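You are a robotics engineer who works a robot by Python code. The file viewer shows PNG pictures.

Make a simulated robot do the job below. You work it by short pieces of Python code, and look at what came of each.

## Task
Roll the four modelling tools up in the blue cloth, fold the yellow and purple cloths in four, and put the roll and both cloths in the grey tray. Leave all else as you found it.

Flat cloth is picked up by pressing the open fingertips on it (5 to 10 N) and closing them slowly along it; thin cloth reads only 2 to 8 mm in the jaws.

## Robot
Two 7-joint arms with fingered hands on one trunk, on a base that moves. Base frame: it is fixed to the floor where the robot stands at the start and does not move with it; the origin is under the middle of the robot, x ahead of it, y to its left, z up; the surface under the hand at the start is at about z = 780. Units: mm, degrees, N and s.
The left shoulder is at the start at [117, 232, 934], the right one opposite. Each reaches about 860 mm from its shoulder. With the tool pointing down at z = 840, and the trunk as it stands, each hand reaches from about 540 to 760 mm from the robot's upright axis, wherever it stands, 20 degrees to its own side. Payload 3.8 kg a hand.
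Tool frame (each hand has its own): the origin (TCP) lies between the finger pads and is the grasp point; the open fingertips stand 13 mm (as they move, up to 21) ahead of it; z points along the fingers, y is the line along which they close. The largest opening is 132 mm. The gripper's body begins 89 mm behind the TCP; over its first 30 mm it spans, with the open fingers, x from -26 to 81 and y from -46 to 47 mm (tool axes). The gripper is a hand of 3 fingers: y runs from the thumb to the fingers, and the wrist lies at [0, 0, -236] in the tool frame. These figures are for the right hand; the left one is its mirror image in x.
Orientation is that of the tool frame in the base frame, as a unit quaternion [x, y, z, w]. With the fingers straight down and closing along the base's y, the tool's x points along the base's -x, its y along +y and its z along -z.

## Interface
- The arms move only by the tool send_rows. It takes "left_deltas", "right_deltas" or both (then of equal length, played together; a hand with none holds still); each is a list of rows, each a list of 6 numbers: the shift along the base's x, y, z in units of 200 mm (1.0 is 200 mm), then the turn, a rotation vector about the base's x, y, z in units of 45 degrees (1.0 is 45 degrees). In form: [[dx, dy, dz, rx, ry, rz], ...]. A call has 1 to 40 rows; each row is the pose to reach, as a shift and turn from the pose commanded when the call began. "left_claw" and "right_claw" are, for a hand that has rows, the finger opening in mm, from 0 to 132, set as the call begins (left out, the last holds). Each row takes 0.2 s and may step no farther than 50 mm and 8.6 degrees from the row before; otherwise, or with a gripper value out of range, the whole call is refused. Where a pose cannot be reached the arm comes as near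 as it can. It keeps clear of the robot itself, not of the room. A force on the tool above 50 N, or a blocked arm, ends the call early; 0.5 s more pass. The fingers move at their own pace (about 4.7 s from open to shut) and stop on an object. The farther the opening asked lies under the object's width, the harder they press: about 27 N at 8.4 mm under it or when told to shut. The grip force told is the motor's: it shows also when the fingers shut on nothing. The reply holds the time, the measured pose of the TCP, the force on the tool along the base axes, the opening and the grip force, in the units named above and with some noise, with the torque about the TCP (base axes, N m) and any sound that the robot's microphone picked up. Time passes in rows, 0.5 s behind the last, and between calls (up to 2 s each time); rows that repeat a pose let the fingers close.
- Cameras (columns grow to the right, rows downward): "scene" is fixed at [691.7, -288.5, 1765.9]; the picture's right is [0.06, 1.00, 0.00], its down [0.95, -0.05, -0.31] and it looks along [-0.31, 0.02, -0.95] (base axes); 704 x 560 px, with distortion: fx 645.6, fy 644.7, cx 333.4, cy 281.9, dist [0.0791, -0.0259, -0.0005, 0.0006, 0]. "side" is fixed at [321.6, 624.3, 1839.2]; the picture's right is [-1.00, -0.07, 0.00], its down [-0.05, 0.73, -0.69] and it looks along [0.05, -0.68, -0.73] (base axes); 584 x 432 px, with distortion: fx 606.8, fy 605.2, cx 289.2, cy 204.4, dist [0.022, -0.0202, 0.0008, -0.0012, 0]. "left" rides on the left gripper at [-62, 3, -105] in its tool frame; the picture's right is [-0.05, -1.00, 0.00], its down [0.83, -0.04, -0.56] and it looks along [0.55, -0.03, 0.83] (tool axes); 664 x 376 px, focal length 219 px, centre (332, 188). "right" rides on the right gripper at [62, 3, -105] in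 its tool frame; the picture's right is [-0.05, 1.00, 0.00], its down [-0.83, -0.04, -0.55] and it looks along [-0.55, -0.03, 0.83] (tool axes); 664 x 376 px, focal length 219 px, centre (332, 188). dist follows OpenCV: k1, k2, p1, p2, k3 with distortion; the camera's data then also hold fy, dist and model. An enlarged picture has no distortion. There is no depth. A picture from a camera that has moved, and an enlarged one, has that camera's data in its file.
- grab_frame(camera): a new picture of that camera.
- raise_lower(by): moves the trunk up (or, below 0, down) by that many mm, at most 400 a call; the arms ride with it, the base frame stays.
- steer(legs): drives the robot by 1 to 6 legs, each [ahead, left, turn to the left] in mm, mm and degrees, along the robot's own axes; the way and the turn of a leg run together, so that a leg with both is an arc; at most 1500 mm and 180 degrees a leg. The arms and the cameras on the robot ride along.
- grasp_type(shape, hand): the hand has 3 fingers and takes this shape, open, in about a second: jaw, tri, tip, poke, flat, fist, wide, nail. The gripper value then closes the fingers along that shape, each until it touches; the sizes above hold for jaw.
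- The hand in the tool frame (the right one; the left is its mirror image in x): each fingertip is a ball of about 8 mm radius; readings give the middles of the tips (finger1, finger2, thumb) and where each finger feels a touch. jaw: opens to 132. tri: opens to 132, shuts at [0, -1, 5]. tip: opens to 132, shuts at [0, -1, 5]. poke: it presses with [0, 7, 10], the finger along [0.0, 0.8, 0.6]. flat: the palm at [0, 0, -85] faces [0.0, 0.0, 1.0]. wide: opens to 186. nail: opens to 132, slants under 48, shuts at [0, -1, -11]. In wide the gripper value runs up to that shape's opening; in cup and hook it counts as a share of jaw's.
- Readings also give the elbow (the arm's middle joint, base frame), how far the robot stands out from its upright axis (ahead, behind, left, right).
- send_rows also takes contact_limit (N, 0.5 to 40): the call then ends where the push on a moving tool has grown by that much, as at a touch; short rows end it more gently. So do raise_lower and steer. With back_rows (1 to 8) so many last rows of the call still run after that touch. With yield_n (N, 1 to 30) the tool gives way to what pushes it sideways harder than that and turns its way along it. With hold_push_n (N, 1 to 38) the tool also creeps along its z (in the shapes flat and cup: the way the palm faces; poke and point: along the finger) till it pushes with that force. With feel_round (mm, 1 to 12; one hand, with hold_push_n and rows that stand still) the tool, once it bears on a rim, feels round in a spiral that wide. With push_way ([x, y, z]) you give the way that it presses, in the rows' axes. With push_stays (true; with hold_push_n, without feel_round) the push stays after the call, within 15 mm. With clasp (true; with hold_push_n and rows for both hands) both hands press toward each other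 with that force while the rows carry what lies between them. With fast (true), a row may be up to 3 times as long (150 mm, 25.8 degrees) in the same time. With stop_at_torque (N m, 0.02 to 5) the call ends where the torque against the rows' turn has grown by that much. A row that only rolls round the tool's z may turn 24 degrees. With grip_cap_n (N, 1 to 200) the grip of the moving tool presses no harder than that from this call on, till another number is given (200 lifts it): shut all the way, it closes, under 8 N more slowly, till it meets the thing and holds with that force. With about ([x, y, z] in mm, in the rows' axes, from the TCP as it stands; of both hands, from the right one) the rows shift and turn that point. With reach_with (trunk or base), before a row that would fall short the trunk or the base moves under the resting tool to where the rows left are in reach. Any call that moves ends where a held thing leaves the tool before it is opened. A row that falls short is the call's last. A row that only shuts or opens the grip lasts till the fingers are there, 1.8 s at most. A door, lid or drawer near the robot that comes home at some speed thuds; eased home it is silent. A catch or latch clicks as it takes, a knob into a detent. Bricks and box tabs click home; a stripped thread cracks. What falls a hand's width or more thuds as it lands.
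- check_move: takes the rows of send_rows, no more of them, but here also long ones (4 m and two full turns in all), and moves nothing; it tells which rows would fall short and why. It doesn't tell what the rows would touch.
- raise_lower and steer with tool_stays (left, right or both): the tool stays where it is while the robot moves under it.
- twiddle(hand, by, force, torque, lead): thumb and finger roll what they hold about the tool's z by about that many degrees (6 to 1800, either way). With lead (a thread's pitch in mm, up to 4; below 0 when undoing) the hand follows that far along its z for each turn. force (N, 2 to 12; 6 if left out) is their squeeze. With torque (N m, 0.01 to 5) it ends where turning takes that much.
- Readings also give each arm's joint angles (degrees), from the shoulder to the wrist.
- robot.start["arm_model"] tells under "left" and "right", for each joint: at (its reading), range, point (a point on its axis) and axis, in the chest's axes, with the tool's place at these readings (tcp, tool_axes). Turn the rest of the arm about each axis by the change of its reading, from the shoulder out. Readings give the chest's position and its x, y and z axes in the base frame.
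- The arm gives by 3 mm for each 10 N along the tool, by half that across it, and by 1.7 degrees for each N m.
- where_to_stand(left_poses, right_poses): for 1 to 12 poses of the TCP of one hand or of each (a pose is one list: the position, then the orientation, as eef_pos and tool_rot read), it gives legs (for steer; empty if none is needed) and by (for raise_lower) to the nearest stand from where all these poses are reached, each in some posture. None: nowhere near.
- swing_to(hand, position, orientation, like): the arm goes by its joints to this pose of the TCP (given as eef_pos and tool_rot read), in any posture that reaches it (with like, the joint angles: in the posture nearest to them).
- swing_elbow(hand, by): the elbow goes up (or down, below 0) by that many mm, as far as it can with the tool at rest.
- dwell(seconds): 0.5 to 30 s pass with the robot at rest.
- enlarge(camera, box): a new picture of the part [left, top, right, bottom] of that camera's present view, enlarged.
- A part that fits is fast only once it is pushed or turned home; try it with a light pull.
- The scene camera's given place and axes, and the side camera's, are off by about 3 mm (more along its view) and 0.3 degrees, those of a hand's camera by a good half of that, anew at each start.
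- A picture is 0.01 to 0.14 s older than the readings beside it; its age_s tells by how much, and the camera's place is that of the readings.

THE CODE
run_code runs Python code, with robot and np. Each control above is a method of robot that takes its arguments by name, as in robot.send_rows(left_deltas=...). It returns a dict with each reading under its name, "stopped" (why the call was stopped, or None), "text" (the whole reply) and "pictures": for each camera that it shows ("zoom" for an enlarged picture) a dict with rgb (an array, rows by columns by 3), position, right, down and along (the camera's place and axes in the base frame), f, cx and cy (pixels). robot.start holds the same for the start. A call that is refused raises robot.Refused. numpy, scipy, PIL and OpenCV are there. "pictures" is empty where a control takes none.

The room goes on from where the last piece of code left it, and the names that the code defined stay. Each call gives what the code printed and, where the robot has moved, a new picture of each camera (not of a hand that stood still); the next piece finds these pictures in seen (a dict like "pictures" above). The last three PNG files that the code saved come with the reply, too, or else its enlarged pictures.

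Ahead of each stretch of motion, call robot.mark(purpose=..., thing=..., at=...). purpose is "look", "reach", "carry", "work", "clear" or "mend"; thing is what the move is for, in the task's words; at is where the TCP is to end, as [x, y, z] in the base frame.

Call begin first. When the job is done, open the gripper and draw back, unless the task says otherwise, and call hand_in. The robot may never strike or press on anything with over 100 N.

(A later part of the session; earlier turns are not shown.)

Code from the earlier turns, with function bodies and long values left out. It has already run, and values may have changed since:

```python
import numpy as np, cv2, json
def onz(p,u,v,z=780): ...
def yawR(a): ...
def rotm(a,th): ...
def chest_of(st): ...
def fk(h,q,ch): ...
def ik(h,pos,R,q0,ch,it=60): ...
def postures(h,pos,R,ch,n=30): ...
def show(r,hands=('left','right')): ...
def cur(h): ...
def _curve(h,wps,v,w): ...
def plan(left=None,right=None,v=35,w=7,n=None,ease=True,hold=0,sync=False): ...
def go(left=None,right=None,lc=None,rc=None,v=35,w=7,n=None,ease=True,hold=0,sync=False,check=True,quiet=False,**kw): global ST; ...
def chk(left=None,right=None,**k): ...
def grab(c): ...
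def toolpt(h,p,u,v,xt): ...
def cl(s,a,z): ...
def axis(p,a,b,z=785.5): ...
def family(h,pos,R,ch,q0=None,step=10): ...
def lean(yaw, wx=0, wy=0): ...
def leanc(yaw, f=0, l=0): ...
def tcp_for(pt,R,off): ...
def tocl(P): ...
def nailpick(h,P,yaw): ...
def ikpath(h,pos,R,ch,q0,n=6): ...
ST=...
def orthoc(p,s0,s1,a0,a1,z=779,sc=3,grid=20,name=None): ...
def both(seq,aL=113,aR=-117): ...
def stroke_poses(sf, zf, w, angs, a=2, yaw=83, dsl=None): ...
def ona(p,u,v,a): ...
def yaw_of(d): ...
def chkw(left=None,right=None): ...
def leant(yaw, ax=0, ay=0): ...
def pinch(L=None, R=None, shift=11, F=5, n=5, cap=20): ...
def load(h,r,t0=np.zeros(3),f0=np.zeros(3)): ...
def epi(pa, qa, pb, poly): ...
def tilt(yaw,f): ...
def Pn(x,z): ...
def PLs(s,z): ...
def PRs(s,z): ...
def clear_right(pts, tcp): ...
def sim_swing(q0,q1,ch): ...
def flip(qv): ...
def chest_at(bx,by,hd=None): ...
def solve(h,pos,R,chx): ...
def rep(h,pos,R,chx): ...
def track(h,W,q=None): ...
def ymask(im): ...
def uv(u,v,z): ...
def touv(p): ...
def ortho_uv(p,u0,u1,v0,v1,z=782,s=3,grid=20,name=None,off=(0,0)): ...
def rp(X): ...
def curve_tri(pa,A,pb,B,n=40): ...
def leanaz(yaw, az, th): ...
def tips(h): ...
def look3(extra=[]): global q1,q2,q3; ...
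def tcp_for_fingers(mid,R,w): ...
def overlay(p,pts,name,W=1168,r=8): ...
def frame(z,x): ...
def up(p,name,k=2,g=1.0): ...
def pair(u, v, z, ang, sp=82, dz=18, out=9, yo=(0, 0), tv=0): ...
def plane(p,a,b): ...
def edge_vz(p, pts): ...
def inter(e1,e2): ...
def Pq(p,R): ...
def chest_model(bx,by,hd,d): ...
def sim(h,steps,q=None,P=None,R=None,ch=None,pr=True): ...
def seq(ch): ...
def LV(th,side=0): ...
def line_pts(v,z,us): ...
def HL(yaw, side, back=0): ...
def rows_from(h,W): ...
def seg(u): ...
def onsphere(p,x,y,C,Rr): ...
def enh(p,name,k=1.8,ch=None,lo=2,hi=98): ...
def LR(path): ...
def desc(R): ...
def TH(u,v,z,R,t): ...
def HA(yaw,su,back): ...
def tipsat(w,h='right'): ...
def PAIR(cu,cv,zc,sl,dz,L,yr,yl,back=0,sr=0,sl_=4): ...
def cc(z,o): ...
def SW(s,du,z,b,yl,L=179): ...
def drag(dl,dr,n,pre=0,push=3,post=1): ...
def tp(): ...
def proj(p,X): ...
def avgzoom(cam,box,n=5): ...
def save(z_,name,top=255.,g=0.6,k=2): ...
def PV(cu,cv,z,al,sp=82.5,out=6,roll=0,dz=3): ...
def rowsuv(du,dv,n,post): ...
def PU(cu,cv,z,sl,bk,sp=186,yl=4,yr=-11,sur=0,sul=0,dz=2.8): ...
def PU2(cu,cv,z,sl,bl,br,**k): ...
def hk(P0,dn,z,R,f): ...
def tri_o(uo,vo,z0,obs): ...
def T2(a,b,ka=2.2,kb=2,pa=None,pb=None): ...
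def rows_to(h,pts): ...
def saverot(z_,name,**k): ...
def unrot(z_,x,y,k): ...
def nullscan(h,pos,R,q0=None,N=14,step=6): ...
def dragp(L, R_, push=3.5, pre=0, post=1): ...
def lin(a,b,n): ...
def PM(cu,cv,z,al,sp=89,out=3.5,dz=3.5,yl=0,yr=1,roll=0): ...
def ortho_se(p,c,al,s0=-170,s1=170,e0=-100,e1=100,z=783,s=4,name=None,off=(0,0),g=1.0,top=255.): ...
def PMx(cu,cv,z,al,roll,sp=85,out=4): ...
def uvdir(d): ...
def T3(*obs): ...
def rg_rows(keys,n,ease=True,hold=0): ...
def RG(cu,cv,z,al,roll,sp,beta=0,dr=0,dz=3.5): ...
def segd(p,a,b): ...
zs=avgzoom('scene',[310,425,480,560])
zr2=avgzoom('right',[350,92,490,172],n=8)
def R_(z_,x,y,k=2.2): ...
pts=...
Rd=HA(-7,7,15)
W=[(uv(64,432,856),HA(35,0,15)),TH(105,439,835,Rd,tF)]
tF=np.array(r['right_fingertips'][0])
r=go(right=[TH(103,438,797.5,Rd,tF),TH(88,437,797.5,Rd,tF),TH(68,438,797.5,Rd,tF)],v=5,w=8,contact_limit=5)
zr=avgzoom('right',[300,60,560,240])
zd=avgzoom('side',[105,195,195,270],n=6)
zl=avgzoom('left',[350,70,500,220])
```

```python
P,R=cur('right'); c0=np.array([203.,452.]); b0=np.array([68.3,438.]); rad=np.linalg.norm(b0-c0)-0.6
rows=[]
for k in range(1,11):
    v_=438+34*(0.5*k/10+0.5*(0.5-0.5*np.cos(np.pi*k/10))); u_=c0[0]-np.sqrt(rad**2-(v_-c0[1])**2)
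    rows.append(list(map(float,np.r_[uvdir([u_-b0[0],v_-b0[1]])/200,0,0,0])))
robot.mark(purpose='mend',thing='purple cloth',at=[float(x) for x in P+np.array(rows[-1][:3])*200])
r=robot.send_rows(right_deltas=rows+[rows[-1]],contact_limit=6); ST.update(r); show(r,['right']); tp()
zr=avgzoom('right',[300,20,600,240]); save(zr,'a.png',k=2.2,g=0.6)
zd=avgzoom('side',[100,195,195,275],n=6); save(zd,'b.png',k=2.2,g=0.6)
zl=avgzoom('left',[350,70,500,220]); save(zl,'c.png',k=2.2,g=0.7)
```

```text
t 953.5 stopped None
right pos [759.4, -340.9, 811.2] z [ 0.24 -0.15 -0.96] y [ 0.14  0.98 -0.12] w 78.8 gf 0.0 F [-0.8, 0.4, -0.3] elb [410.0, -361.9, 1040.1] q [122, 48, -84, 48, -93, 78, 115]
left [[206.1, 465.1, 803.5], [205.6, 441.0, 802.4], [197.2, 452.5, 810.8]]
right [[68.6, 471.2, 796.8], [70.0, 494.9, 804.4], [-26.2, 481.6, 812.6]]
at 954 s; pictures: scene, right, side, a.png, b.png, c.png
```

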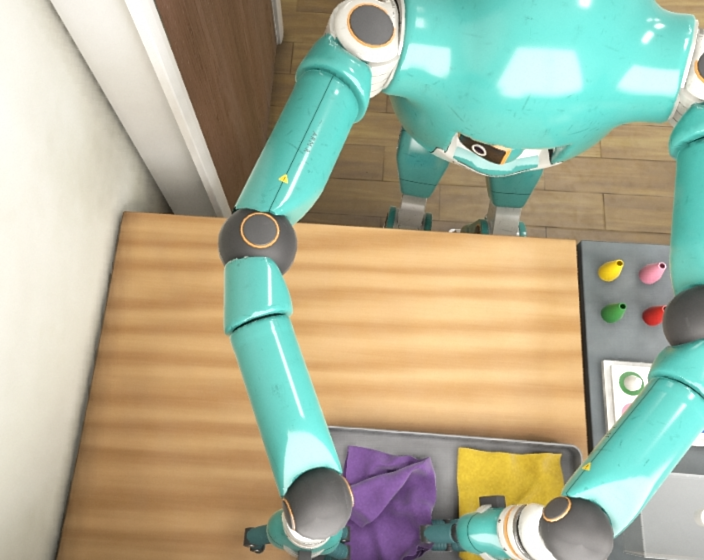

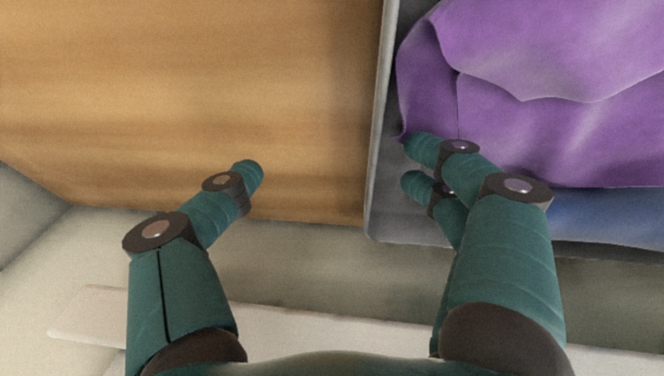

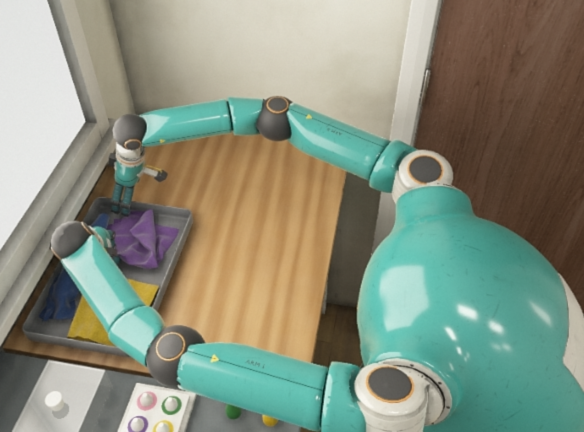

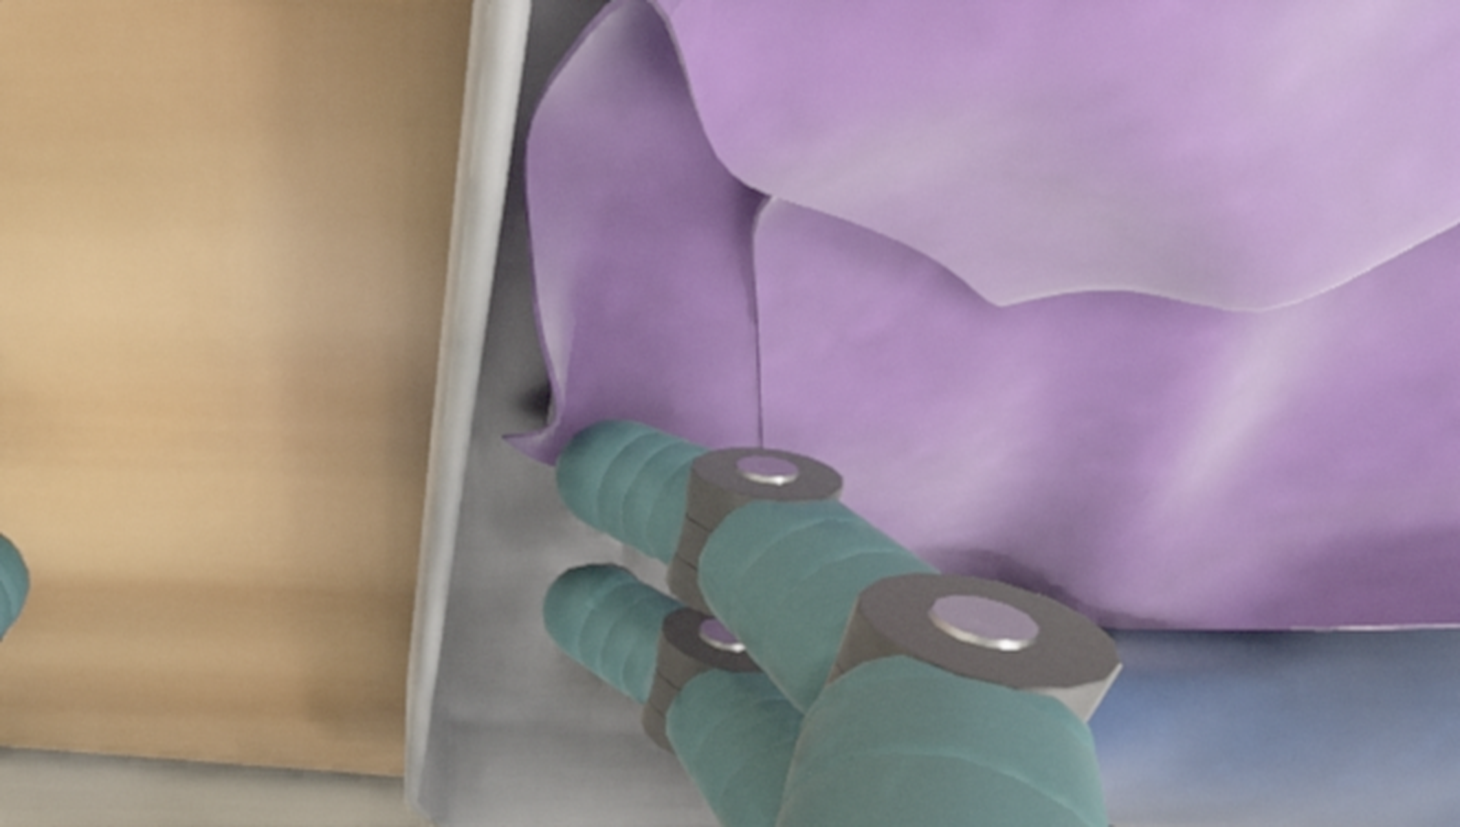

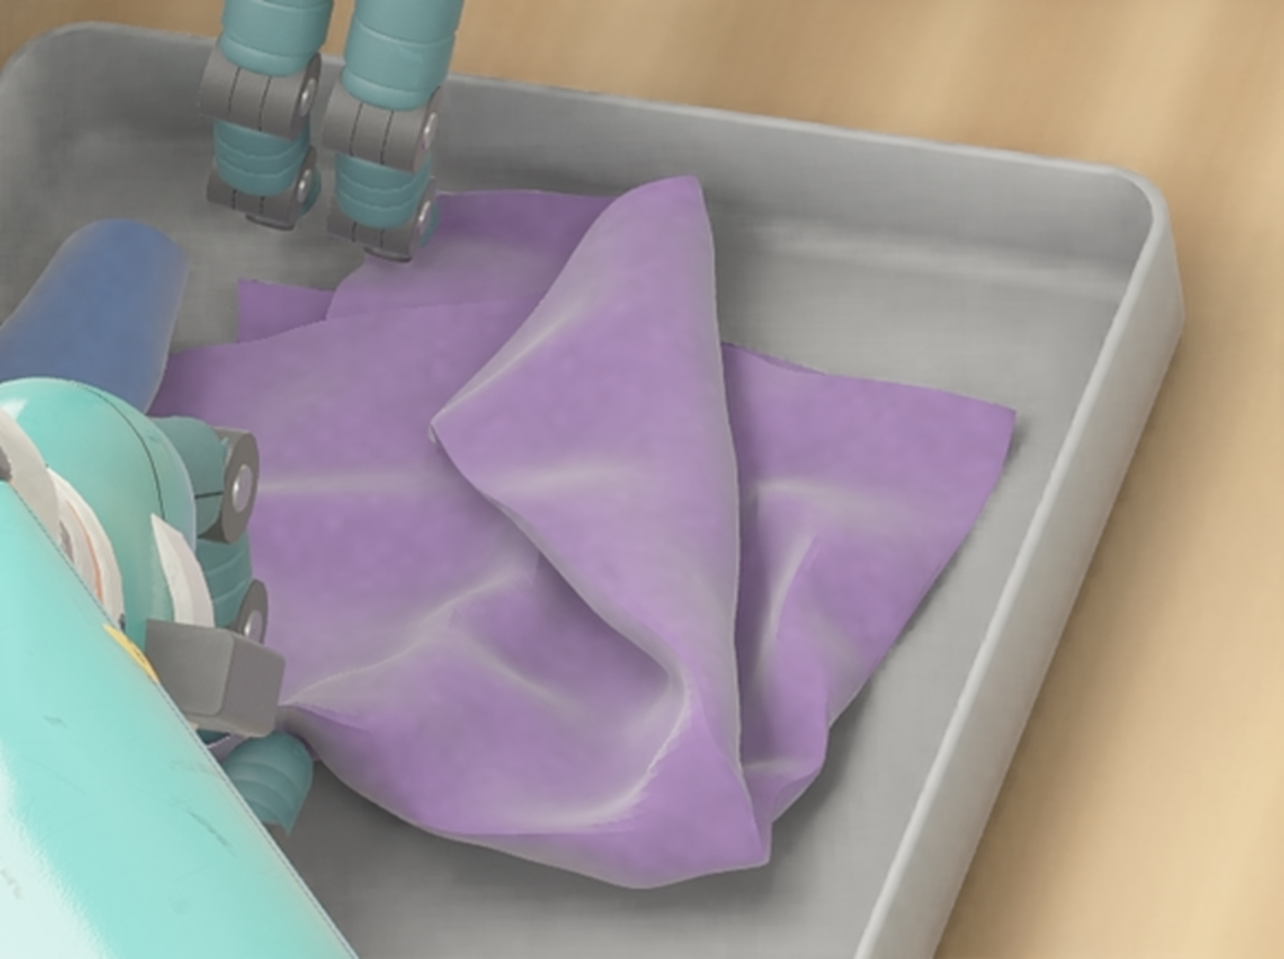

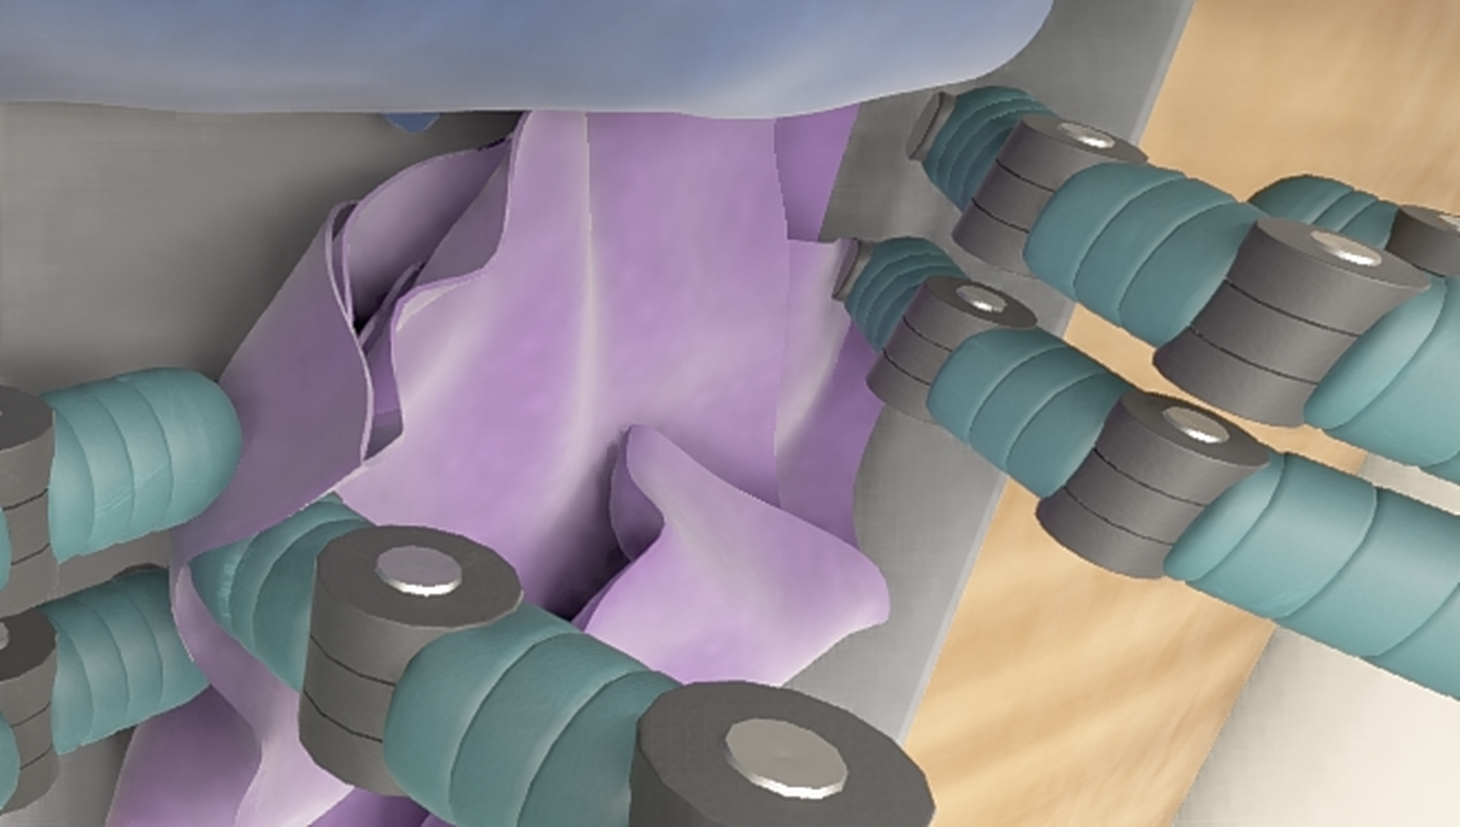

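```python
P,R=cur('right')
Re=HA(78,-4,12)
W=[(P+[0,0,22],R),(uv(60,462,858),HA(25,3,14)),(uv(118,440,850),Re)]
track('right',W)
robot.mark(purpose='reach',thing='purple cloth',at=[float(x) for x in uv(120,438,803)])
r=go(right=W[:1],v=12,w=8,quiet=True)
r=go(right=W[1:],rc=36,v=16,w=8); tp()
zr=avgzoom('right',[200,50,480,250]); saverot(zr,'a.png',k=2.2,g=0.6)
zd=avgzoom('side',[100,195,195,275],n=6); save(zd,'b.png',k=2.2,g=0.6)
zl=avgzoom('left',[330,80,480,260]); save(zl,'c.png',k=2.2,g=0.7)
```

```text
r [ 759. -341.  833.] err 0.0 [124, 48, -83, 48, -93, 80, 114] elb [ 409. -361. 1051.] clr 212
r [ 745. -301.  858.] err 0.0 [126, 50, -82, 55, -90, 83, 88] elb [ 404. -367. 1065.] clr 208
r [ 730. -241.  850.] err 0.0 [124, 50, -79, 61, -86, 81, 41] elb [ 405. -368. 1058.] clr 208
t 957.4 stopped None
right pos [730.1, -241.1, 849.8] z [ 0.22  0.04 -0.97] y [-0.96  0.21 -0.21] w 35.6 gf 0.2 F [-0.5, 0.7, -0.2] elb [404.0, -368.8, 1056.0] q [124, 50, -78, 62, -87, 82, 41]
  >> ["right joints allow a turn about the tool's z of: [130.0, -210.0]", 'stops so far: 2']
left [[206.1, 465.2, 803.5], [205.6, 441.1, 802.4], [197.2, 452.5, 810.8]]
right [[108.5, 414.5, 838.5], [133.2, 415.9, 840.8], [115.7, 466.7, 851.9]]
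at 957 s; pictures: scene, right, side, a.png, b.png, c.png
```

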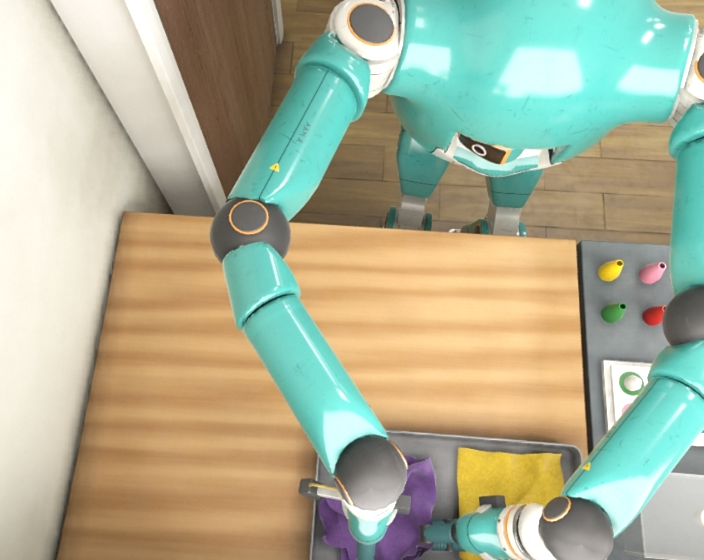

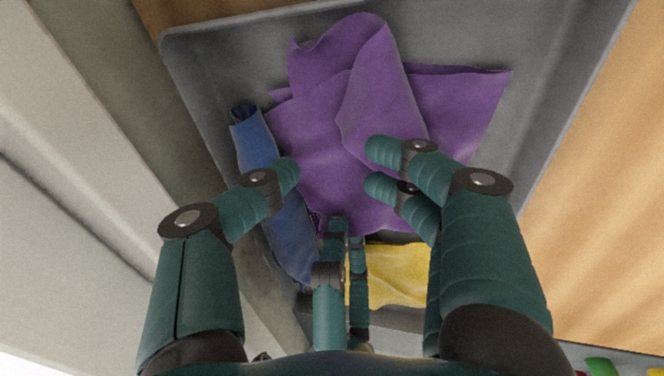

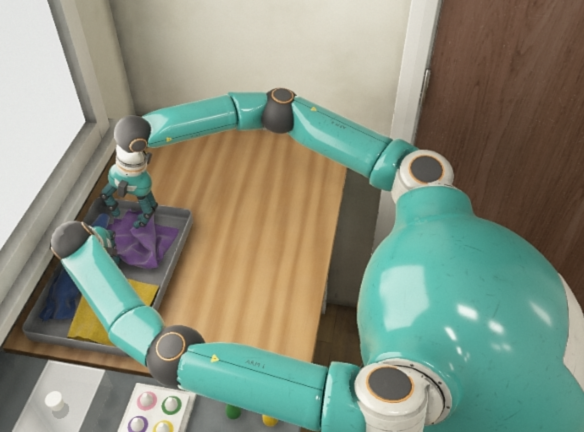

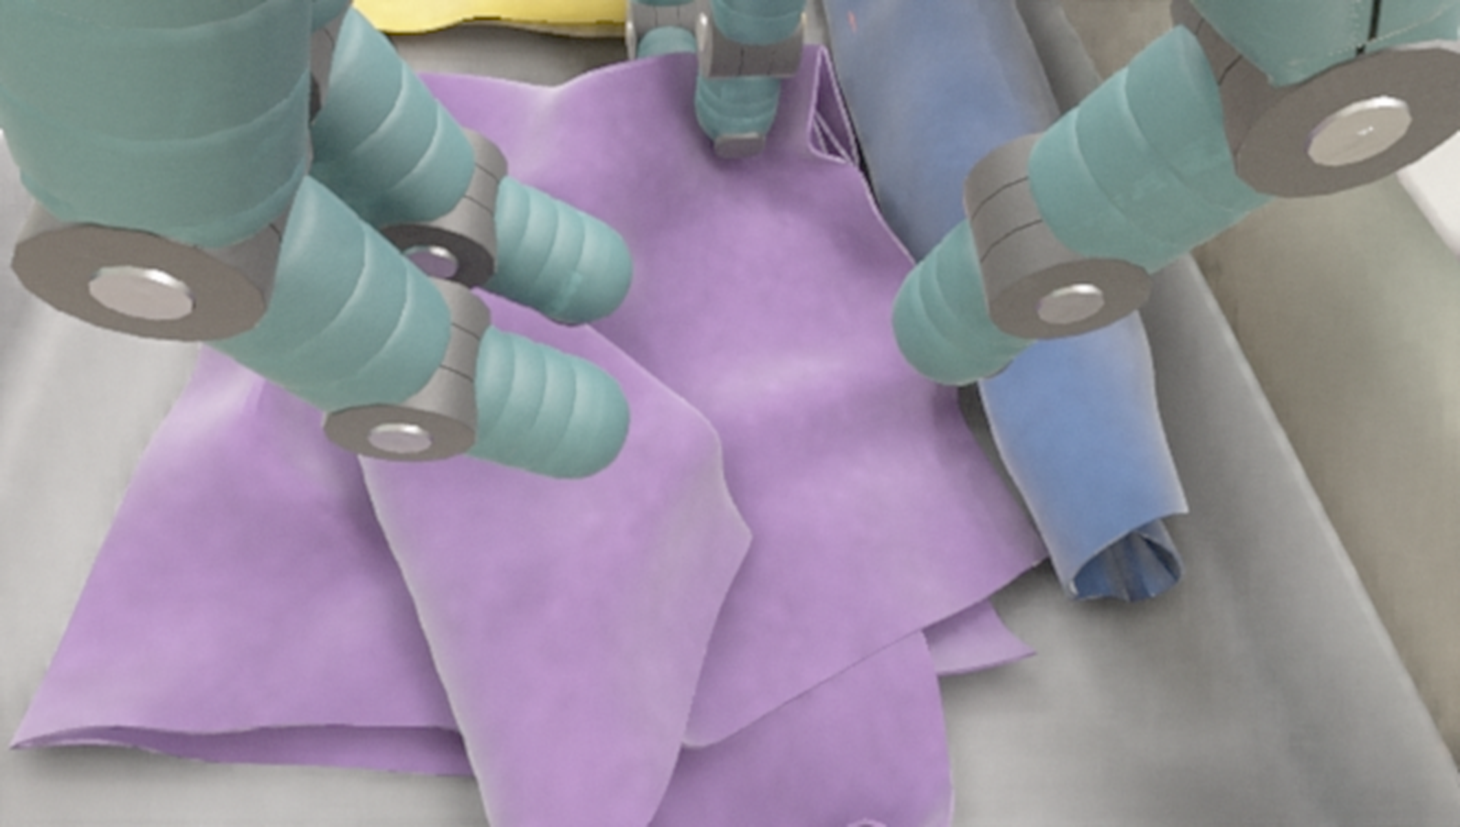

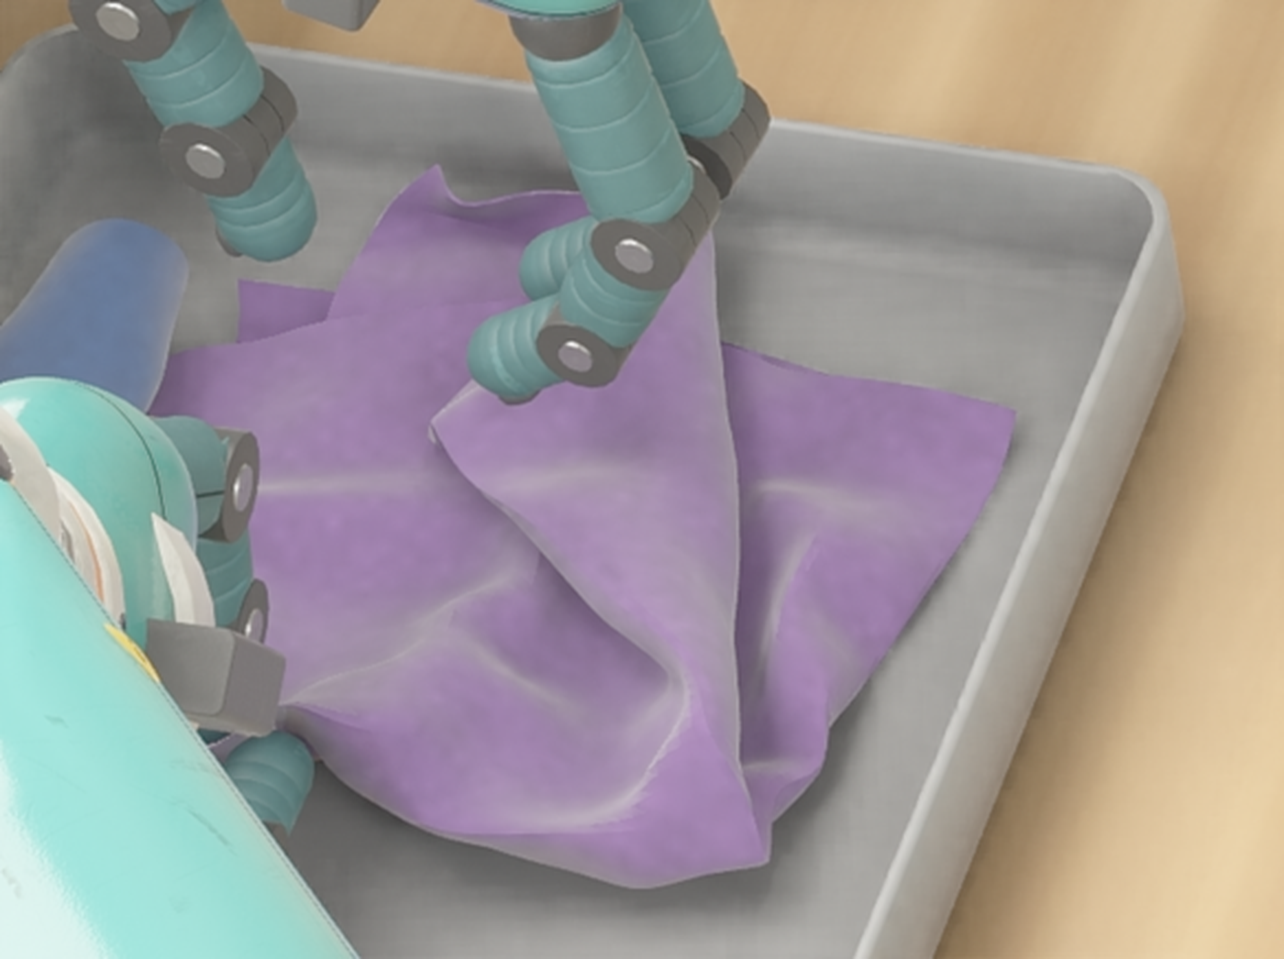

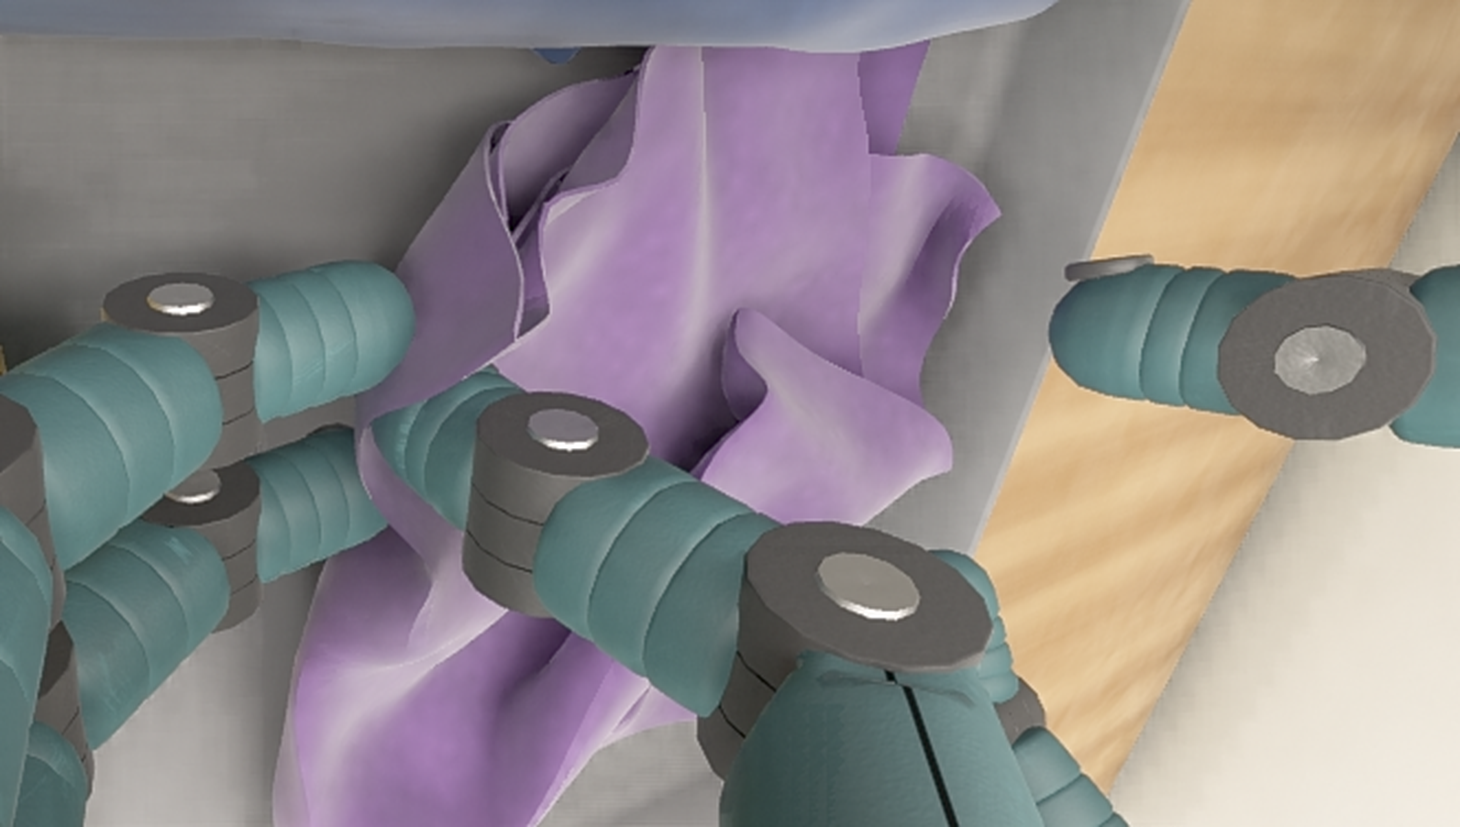

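```python
print('tip',T3(R_(zr,752,537),(zd,433,428,2.2)),T3(R_(zr,752,537),(zl,740,308,2.2)))
print('kink',T3(R_(zr,717,432),(zd,485,495,2.2)),T3(R_(zr,717,432),(zl,768,392,2.2)))
print('T_R',T3((zd,438,165,2.2),(zl,1001,213,2.2)))
print('T_R hem/B edge',T3(R_(zr,922,630),(zd,329,320,2.2)),T3(R_(zr,922,630),(zl,870,155,2.2)))
print('B hinge',touv(onz(zr,*unrot(zr,690,745,2.2),793)),' B_R',touv(onz(zr,*unrot(zr,1050,555,2.2),788)))
print('foldL',T3(R_(zr,10,747),(zd,1017,411,2.2)),'T_L',T3(R_(zr,1037,654),(zd,238,280,2.2)))
zr3=avgzoom('right',[200,0,520,250]); ortho_se(zr3,(140,420),0,s0=-110,s1=110,e0=-110,e1=110,z=792,s=4.5,name='a.png',g=0.6);
```

```text
tip ([108.0, 451.0, 793.0], [2.8, 2.8]) ([110.0, 450.0, 785.0], [0.2, 0.2])
kink ([125.0, 440.0, 797.0], [3.4, 3.4]) ([123.0, 442.0, 804.0], [0.5, 0.5])
T_R ([54.0, 470.0, 800.0], [4.3, 4.3])
T_R hem/B edge ([89.0, 478.0, 796.0], [3.4, 3.4]) ([90.0, 478.0, 789.0], [0.1, 0.1])
B hinge [ 75.47184213 433.69314973]  B_R [101.7309635  507.78146363]
foldL ([85.0, 344.0, 796.0], [0.8, 0.8]) T_L ([83.0, 499.0, 795.0], [3.8, 3.8])
at 957 s; pictures: a.png
```

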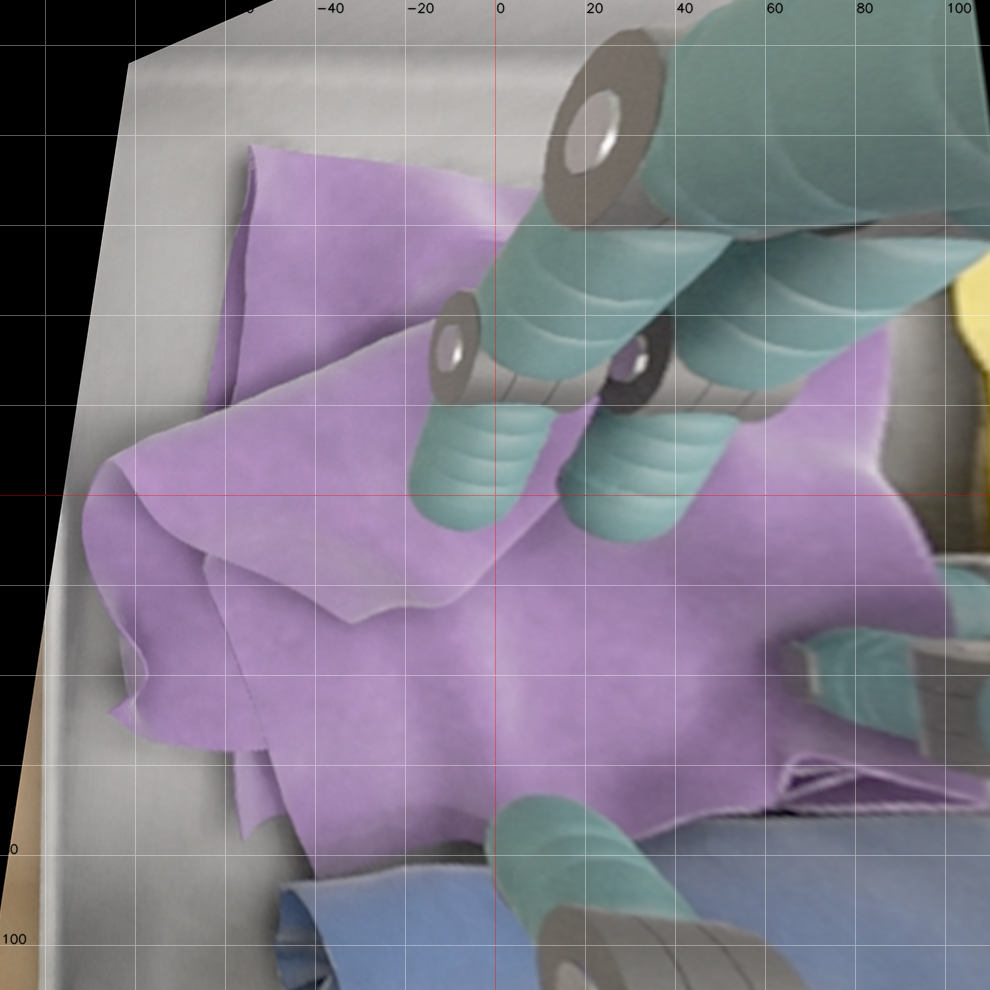

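```python
Rf=HA(83,-2,1); tT=np.array([0,-43.6,4.5])
W=[TH(125,460,828,Rf,tT),TH(125,459,799,Rf,tT)]
track('right',W)
robot.mark(purpose='reach',thing='purple cloth',at=[float(x) for x in uv(124,398,824)])
r=go(right=W[:1],rc=70,v=8,w=3,hold=1); tp()
r=go(right=W[1:],v=8,w=5); tp()
zr=avgzoom('right',[200,50,480,250]); saverot(zr,'a.png',k=2.2,g=0.6)
zd=avgzoom('side',[100,195,195,275],n=6); save(zd,'b.png',k=2.2,g=0.6)
zl=avgzoom('left',[330,80,480,260]); save(zl,'c.png',k=2.2,g=0.7)
```

```text
r [ 707. -231.  832.] err 0.0 [124, 43, -79, 51, -83, 91, 32] elb [ 420. -337. 1049.] clr 223
r [ 706. -231.  803.] err 0.0 [121, 43, -79, 53, -83, 88, 32] elb [ 420. -341. 1035.] clr 221
t 958.8 stopped None
right pos [706.8, -231.5, 831.7] z [ 0.02  0.03 -1.  ] y [-0.99  0.12 -0.02] w 69.1 gf 0.1 F [-0.7, 0.2, -0.2] elb [419.9, -335.2, 1048.9] q [124, 43, -79, 51, -83, 92, 32]
  >> ["right joints allow a turn about the tool's z of: [140.0, -200.0]", 'stops so far: 2']
left [[206.1, 465.1, 803.5], [205.6, 441.0, 802.4], [197.2, 452.5, 810.8]]
right [[113.3, 371.9, 825.9], [137.3, 372.1, 826.5], [124.2, 458.3, 828.8]]
t 960.2 stopped None
right pos [706.7, -231.7, 802.4] z [ 0.02  0.03 -1.  ] y [-0.99  0.12 -0.01] w 69.1 gf 0.0 F [-0.9, 0.4, 0.0] elb [420.0, -339.0, 1033.9] q [121, 43, -79, 52, -83, 89, 32]
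  >> ["right joints allow a turn about the tool's z of: [140.0, -200.0]", 'stops so far: 2']
left [[206.1, 465.1, 803.5], [205.6, 441.0, 802.4], [197.2, 452.5, 810.8]]
right [[113.2, 371.9, 796.6], [137.2, 372.0, 797.4], [124.0, 458.2, 799.5]]
at 960 s; pictures: scene, right, side, a.png, b.png, c.png
```

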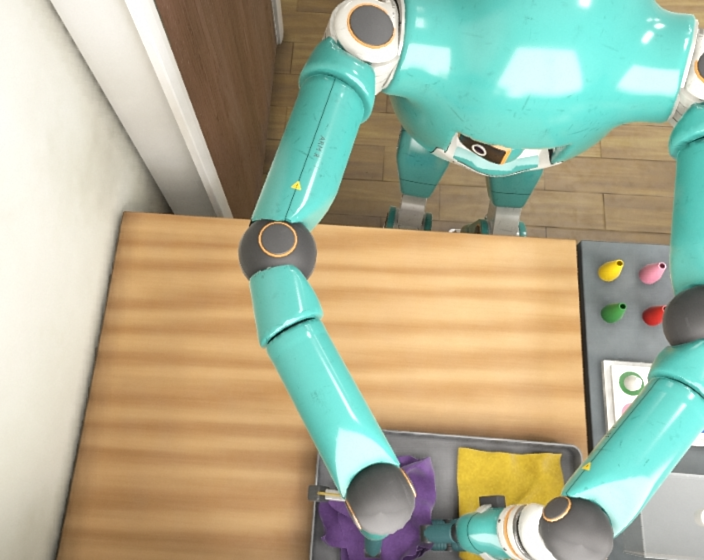

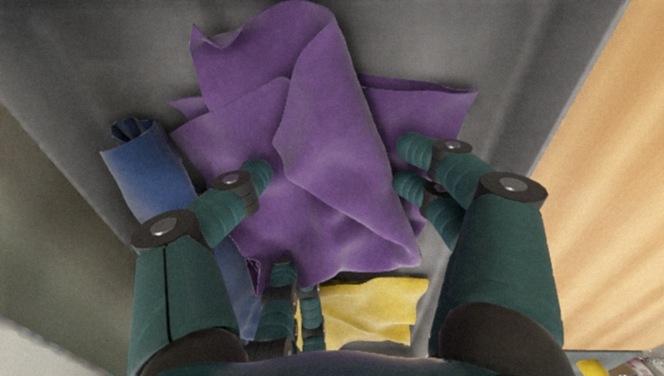

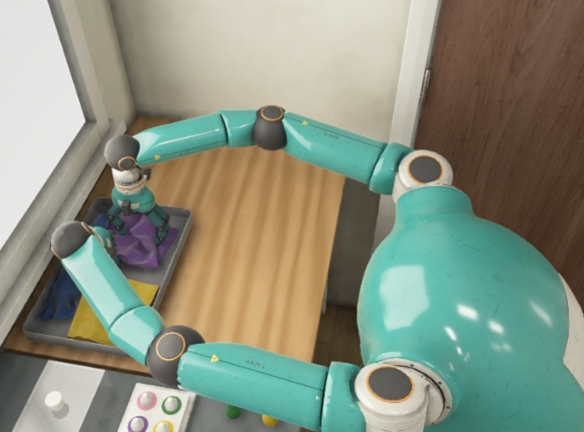

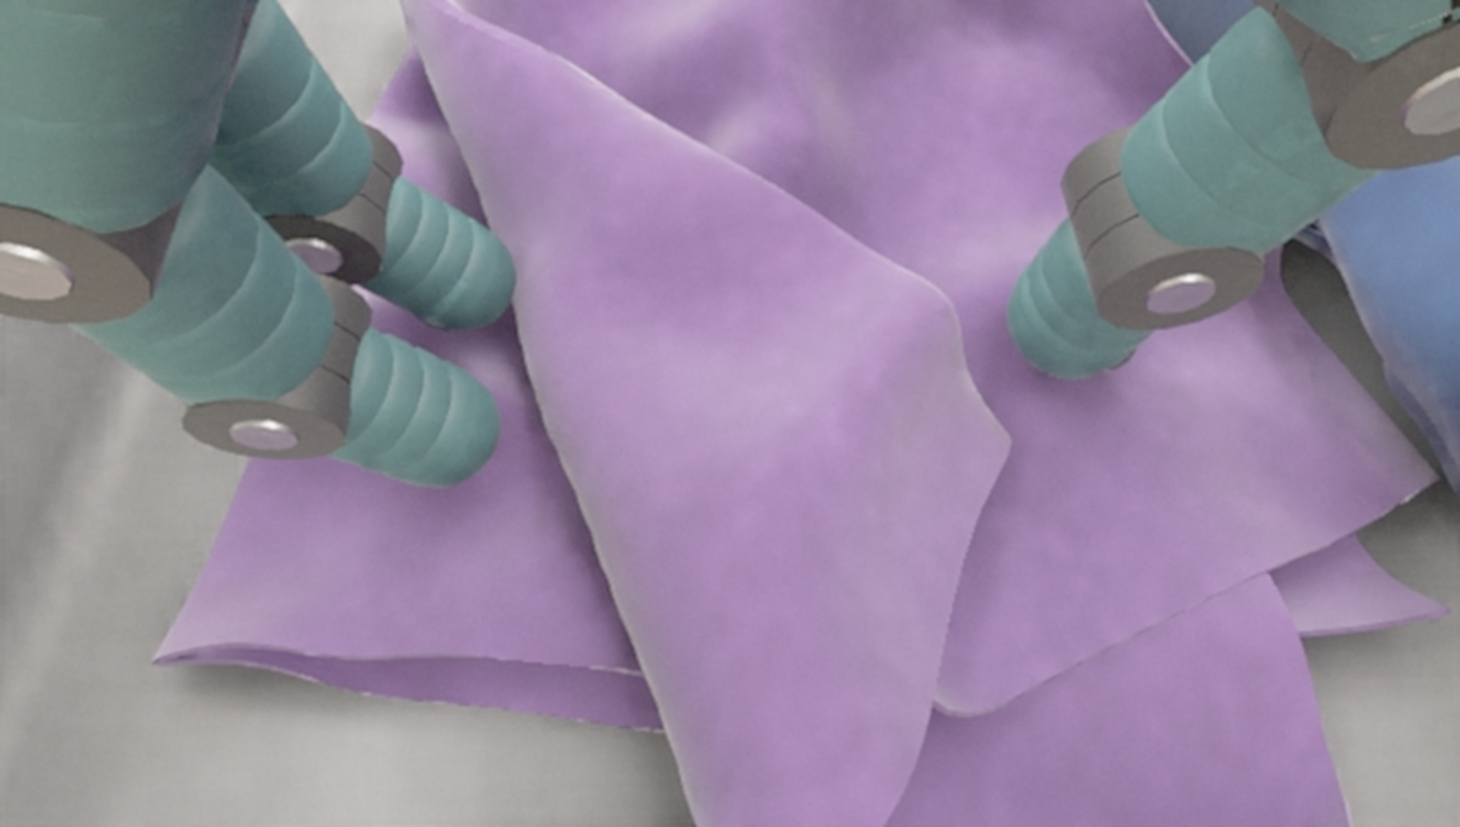

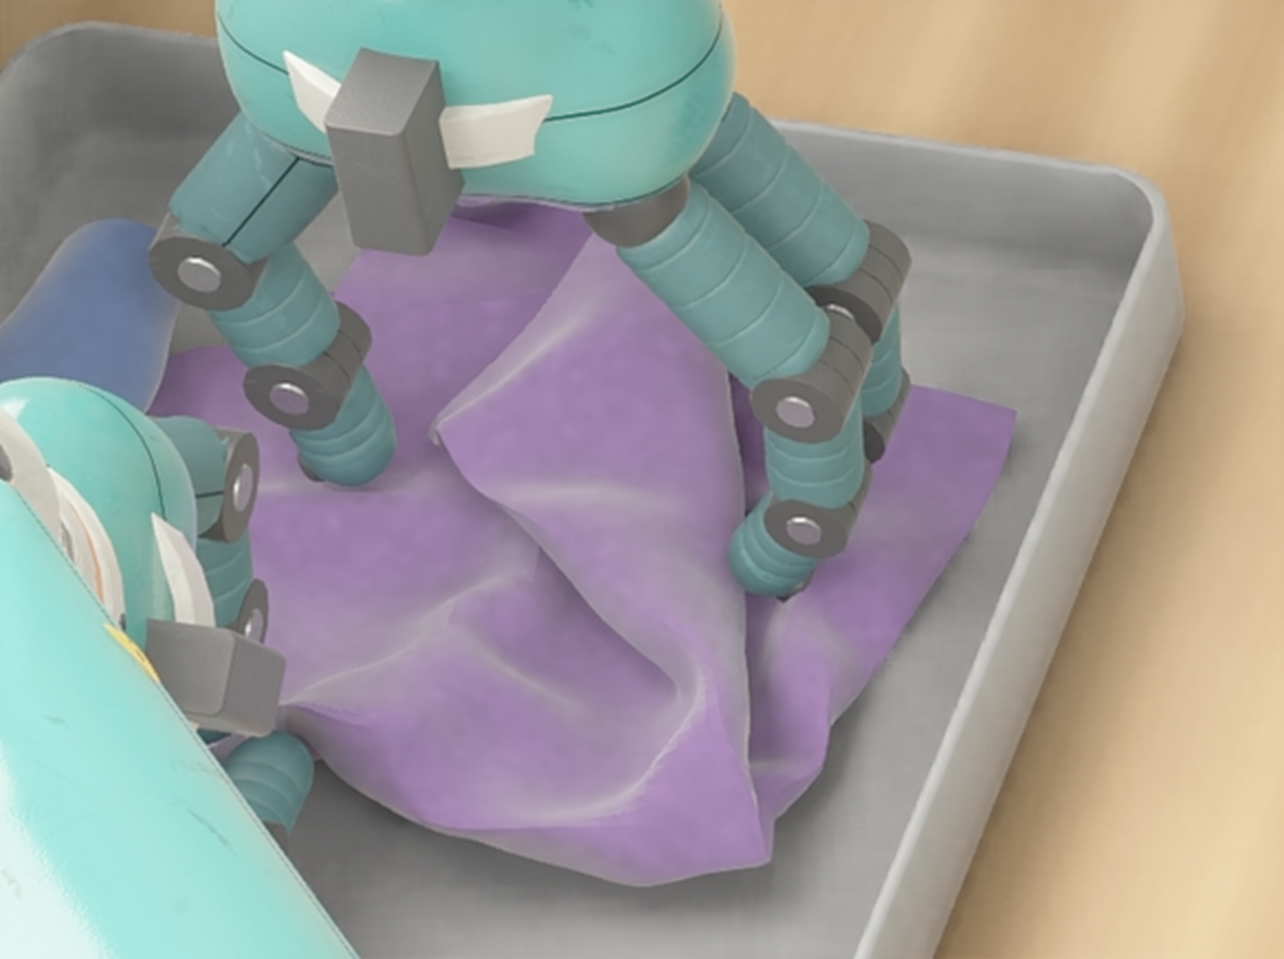

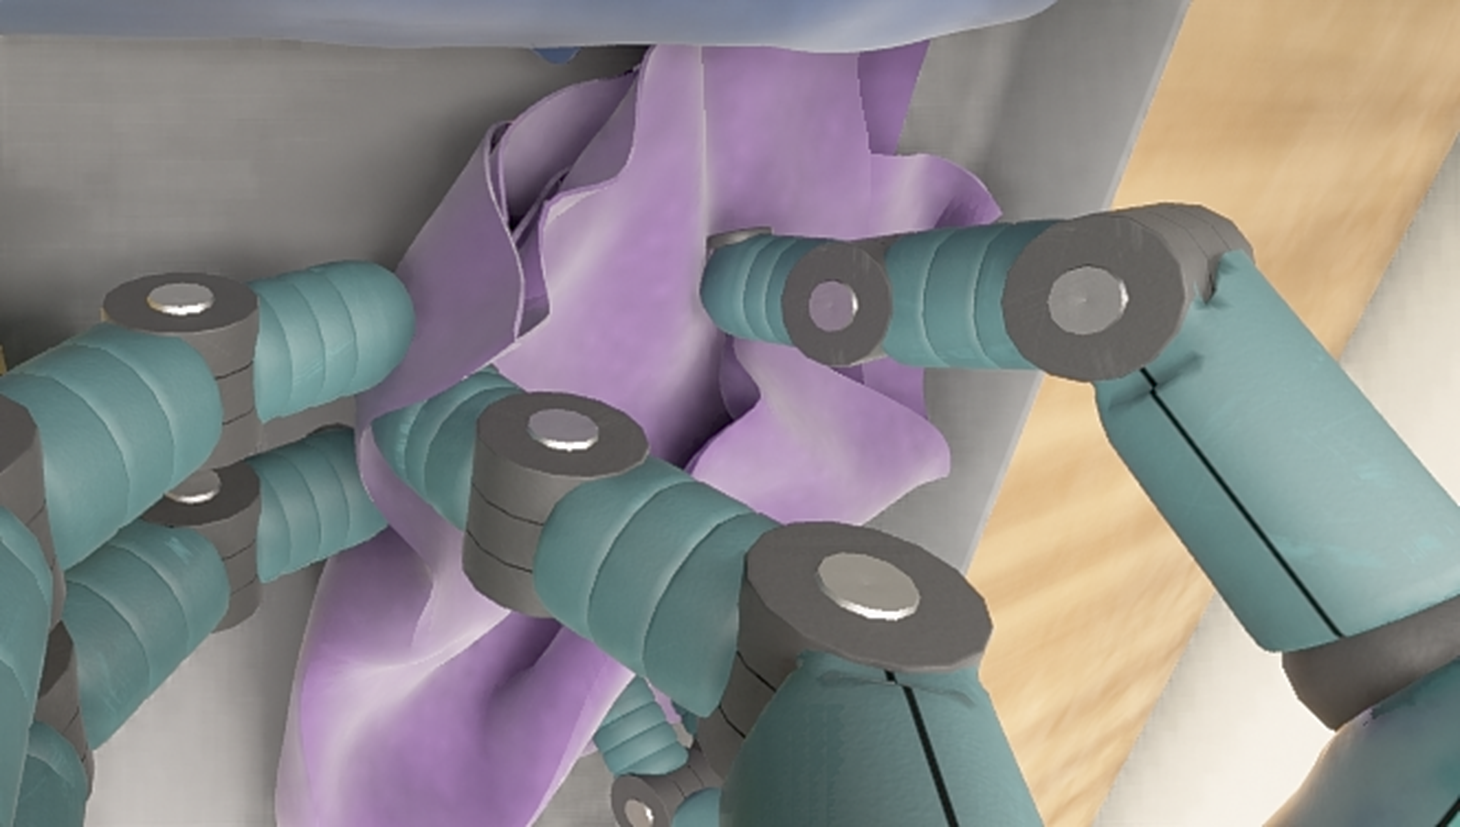

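```python
rows=[list(map(float,np.r_[uvdir([2*k/5,-17*k/5])[:2]/200,-0.5*k/5/200,0,0,0])) for k in range(1,6)]
r=robot.send_rows(right_deltas=rows+[rows[-1]],right_claw=44); ST.update(r); show(r,['right']); tp()
zr=avgzoom('right',[200,50,480,250]); saverot(zr,'a.png',k=2.2,g=0.6)
zd=avgzoom('side',[100,195,195,275],n=6); save(zd,'b.png',k=2.2,g=0.6)
```

```text
t 961.9 stopped None
right pos [690.2, -227.4, 802.4] z [ 0.02  0.03 -1.  ] y [-0.99  0.13 -0.01] w 24.1 gf 0.9 F [-0.5, 0.3, -0.2] elb [413.0, -356.9, 1036.0] q [121, 46, -79, 60, -83, 88, 37]
left [[206.1, 465.1, 803.5], [205.6, 441.0, 802.4], [197.2, 452.5, 810.8]]
right [[115.6, 379.8, 798.1], [138.7, 379.4, 799.1], [126.6, 417.0, 799.4]]
at 962 s; pictures: scene, right, side, a.png, b.png
```

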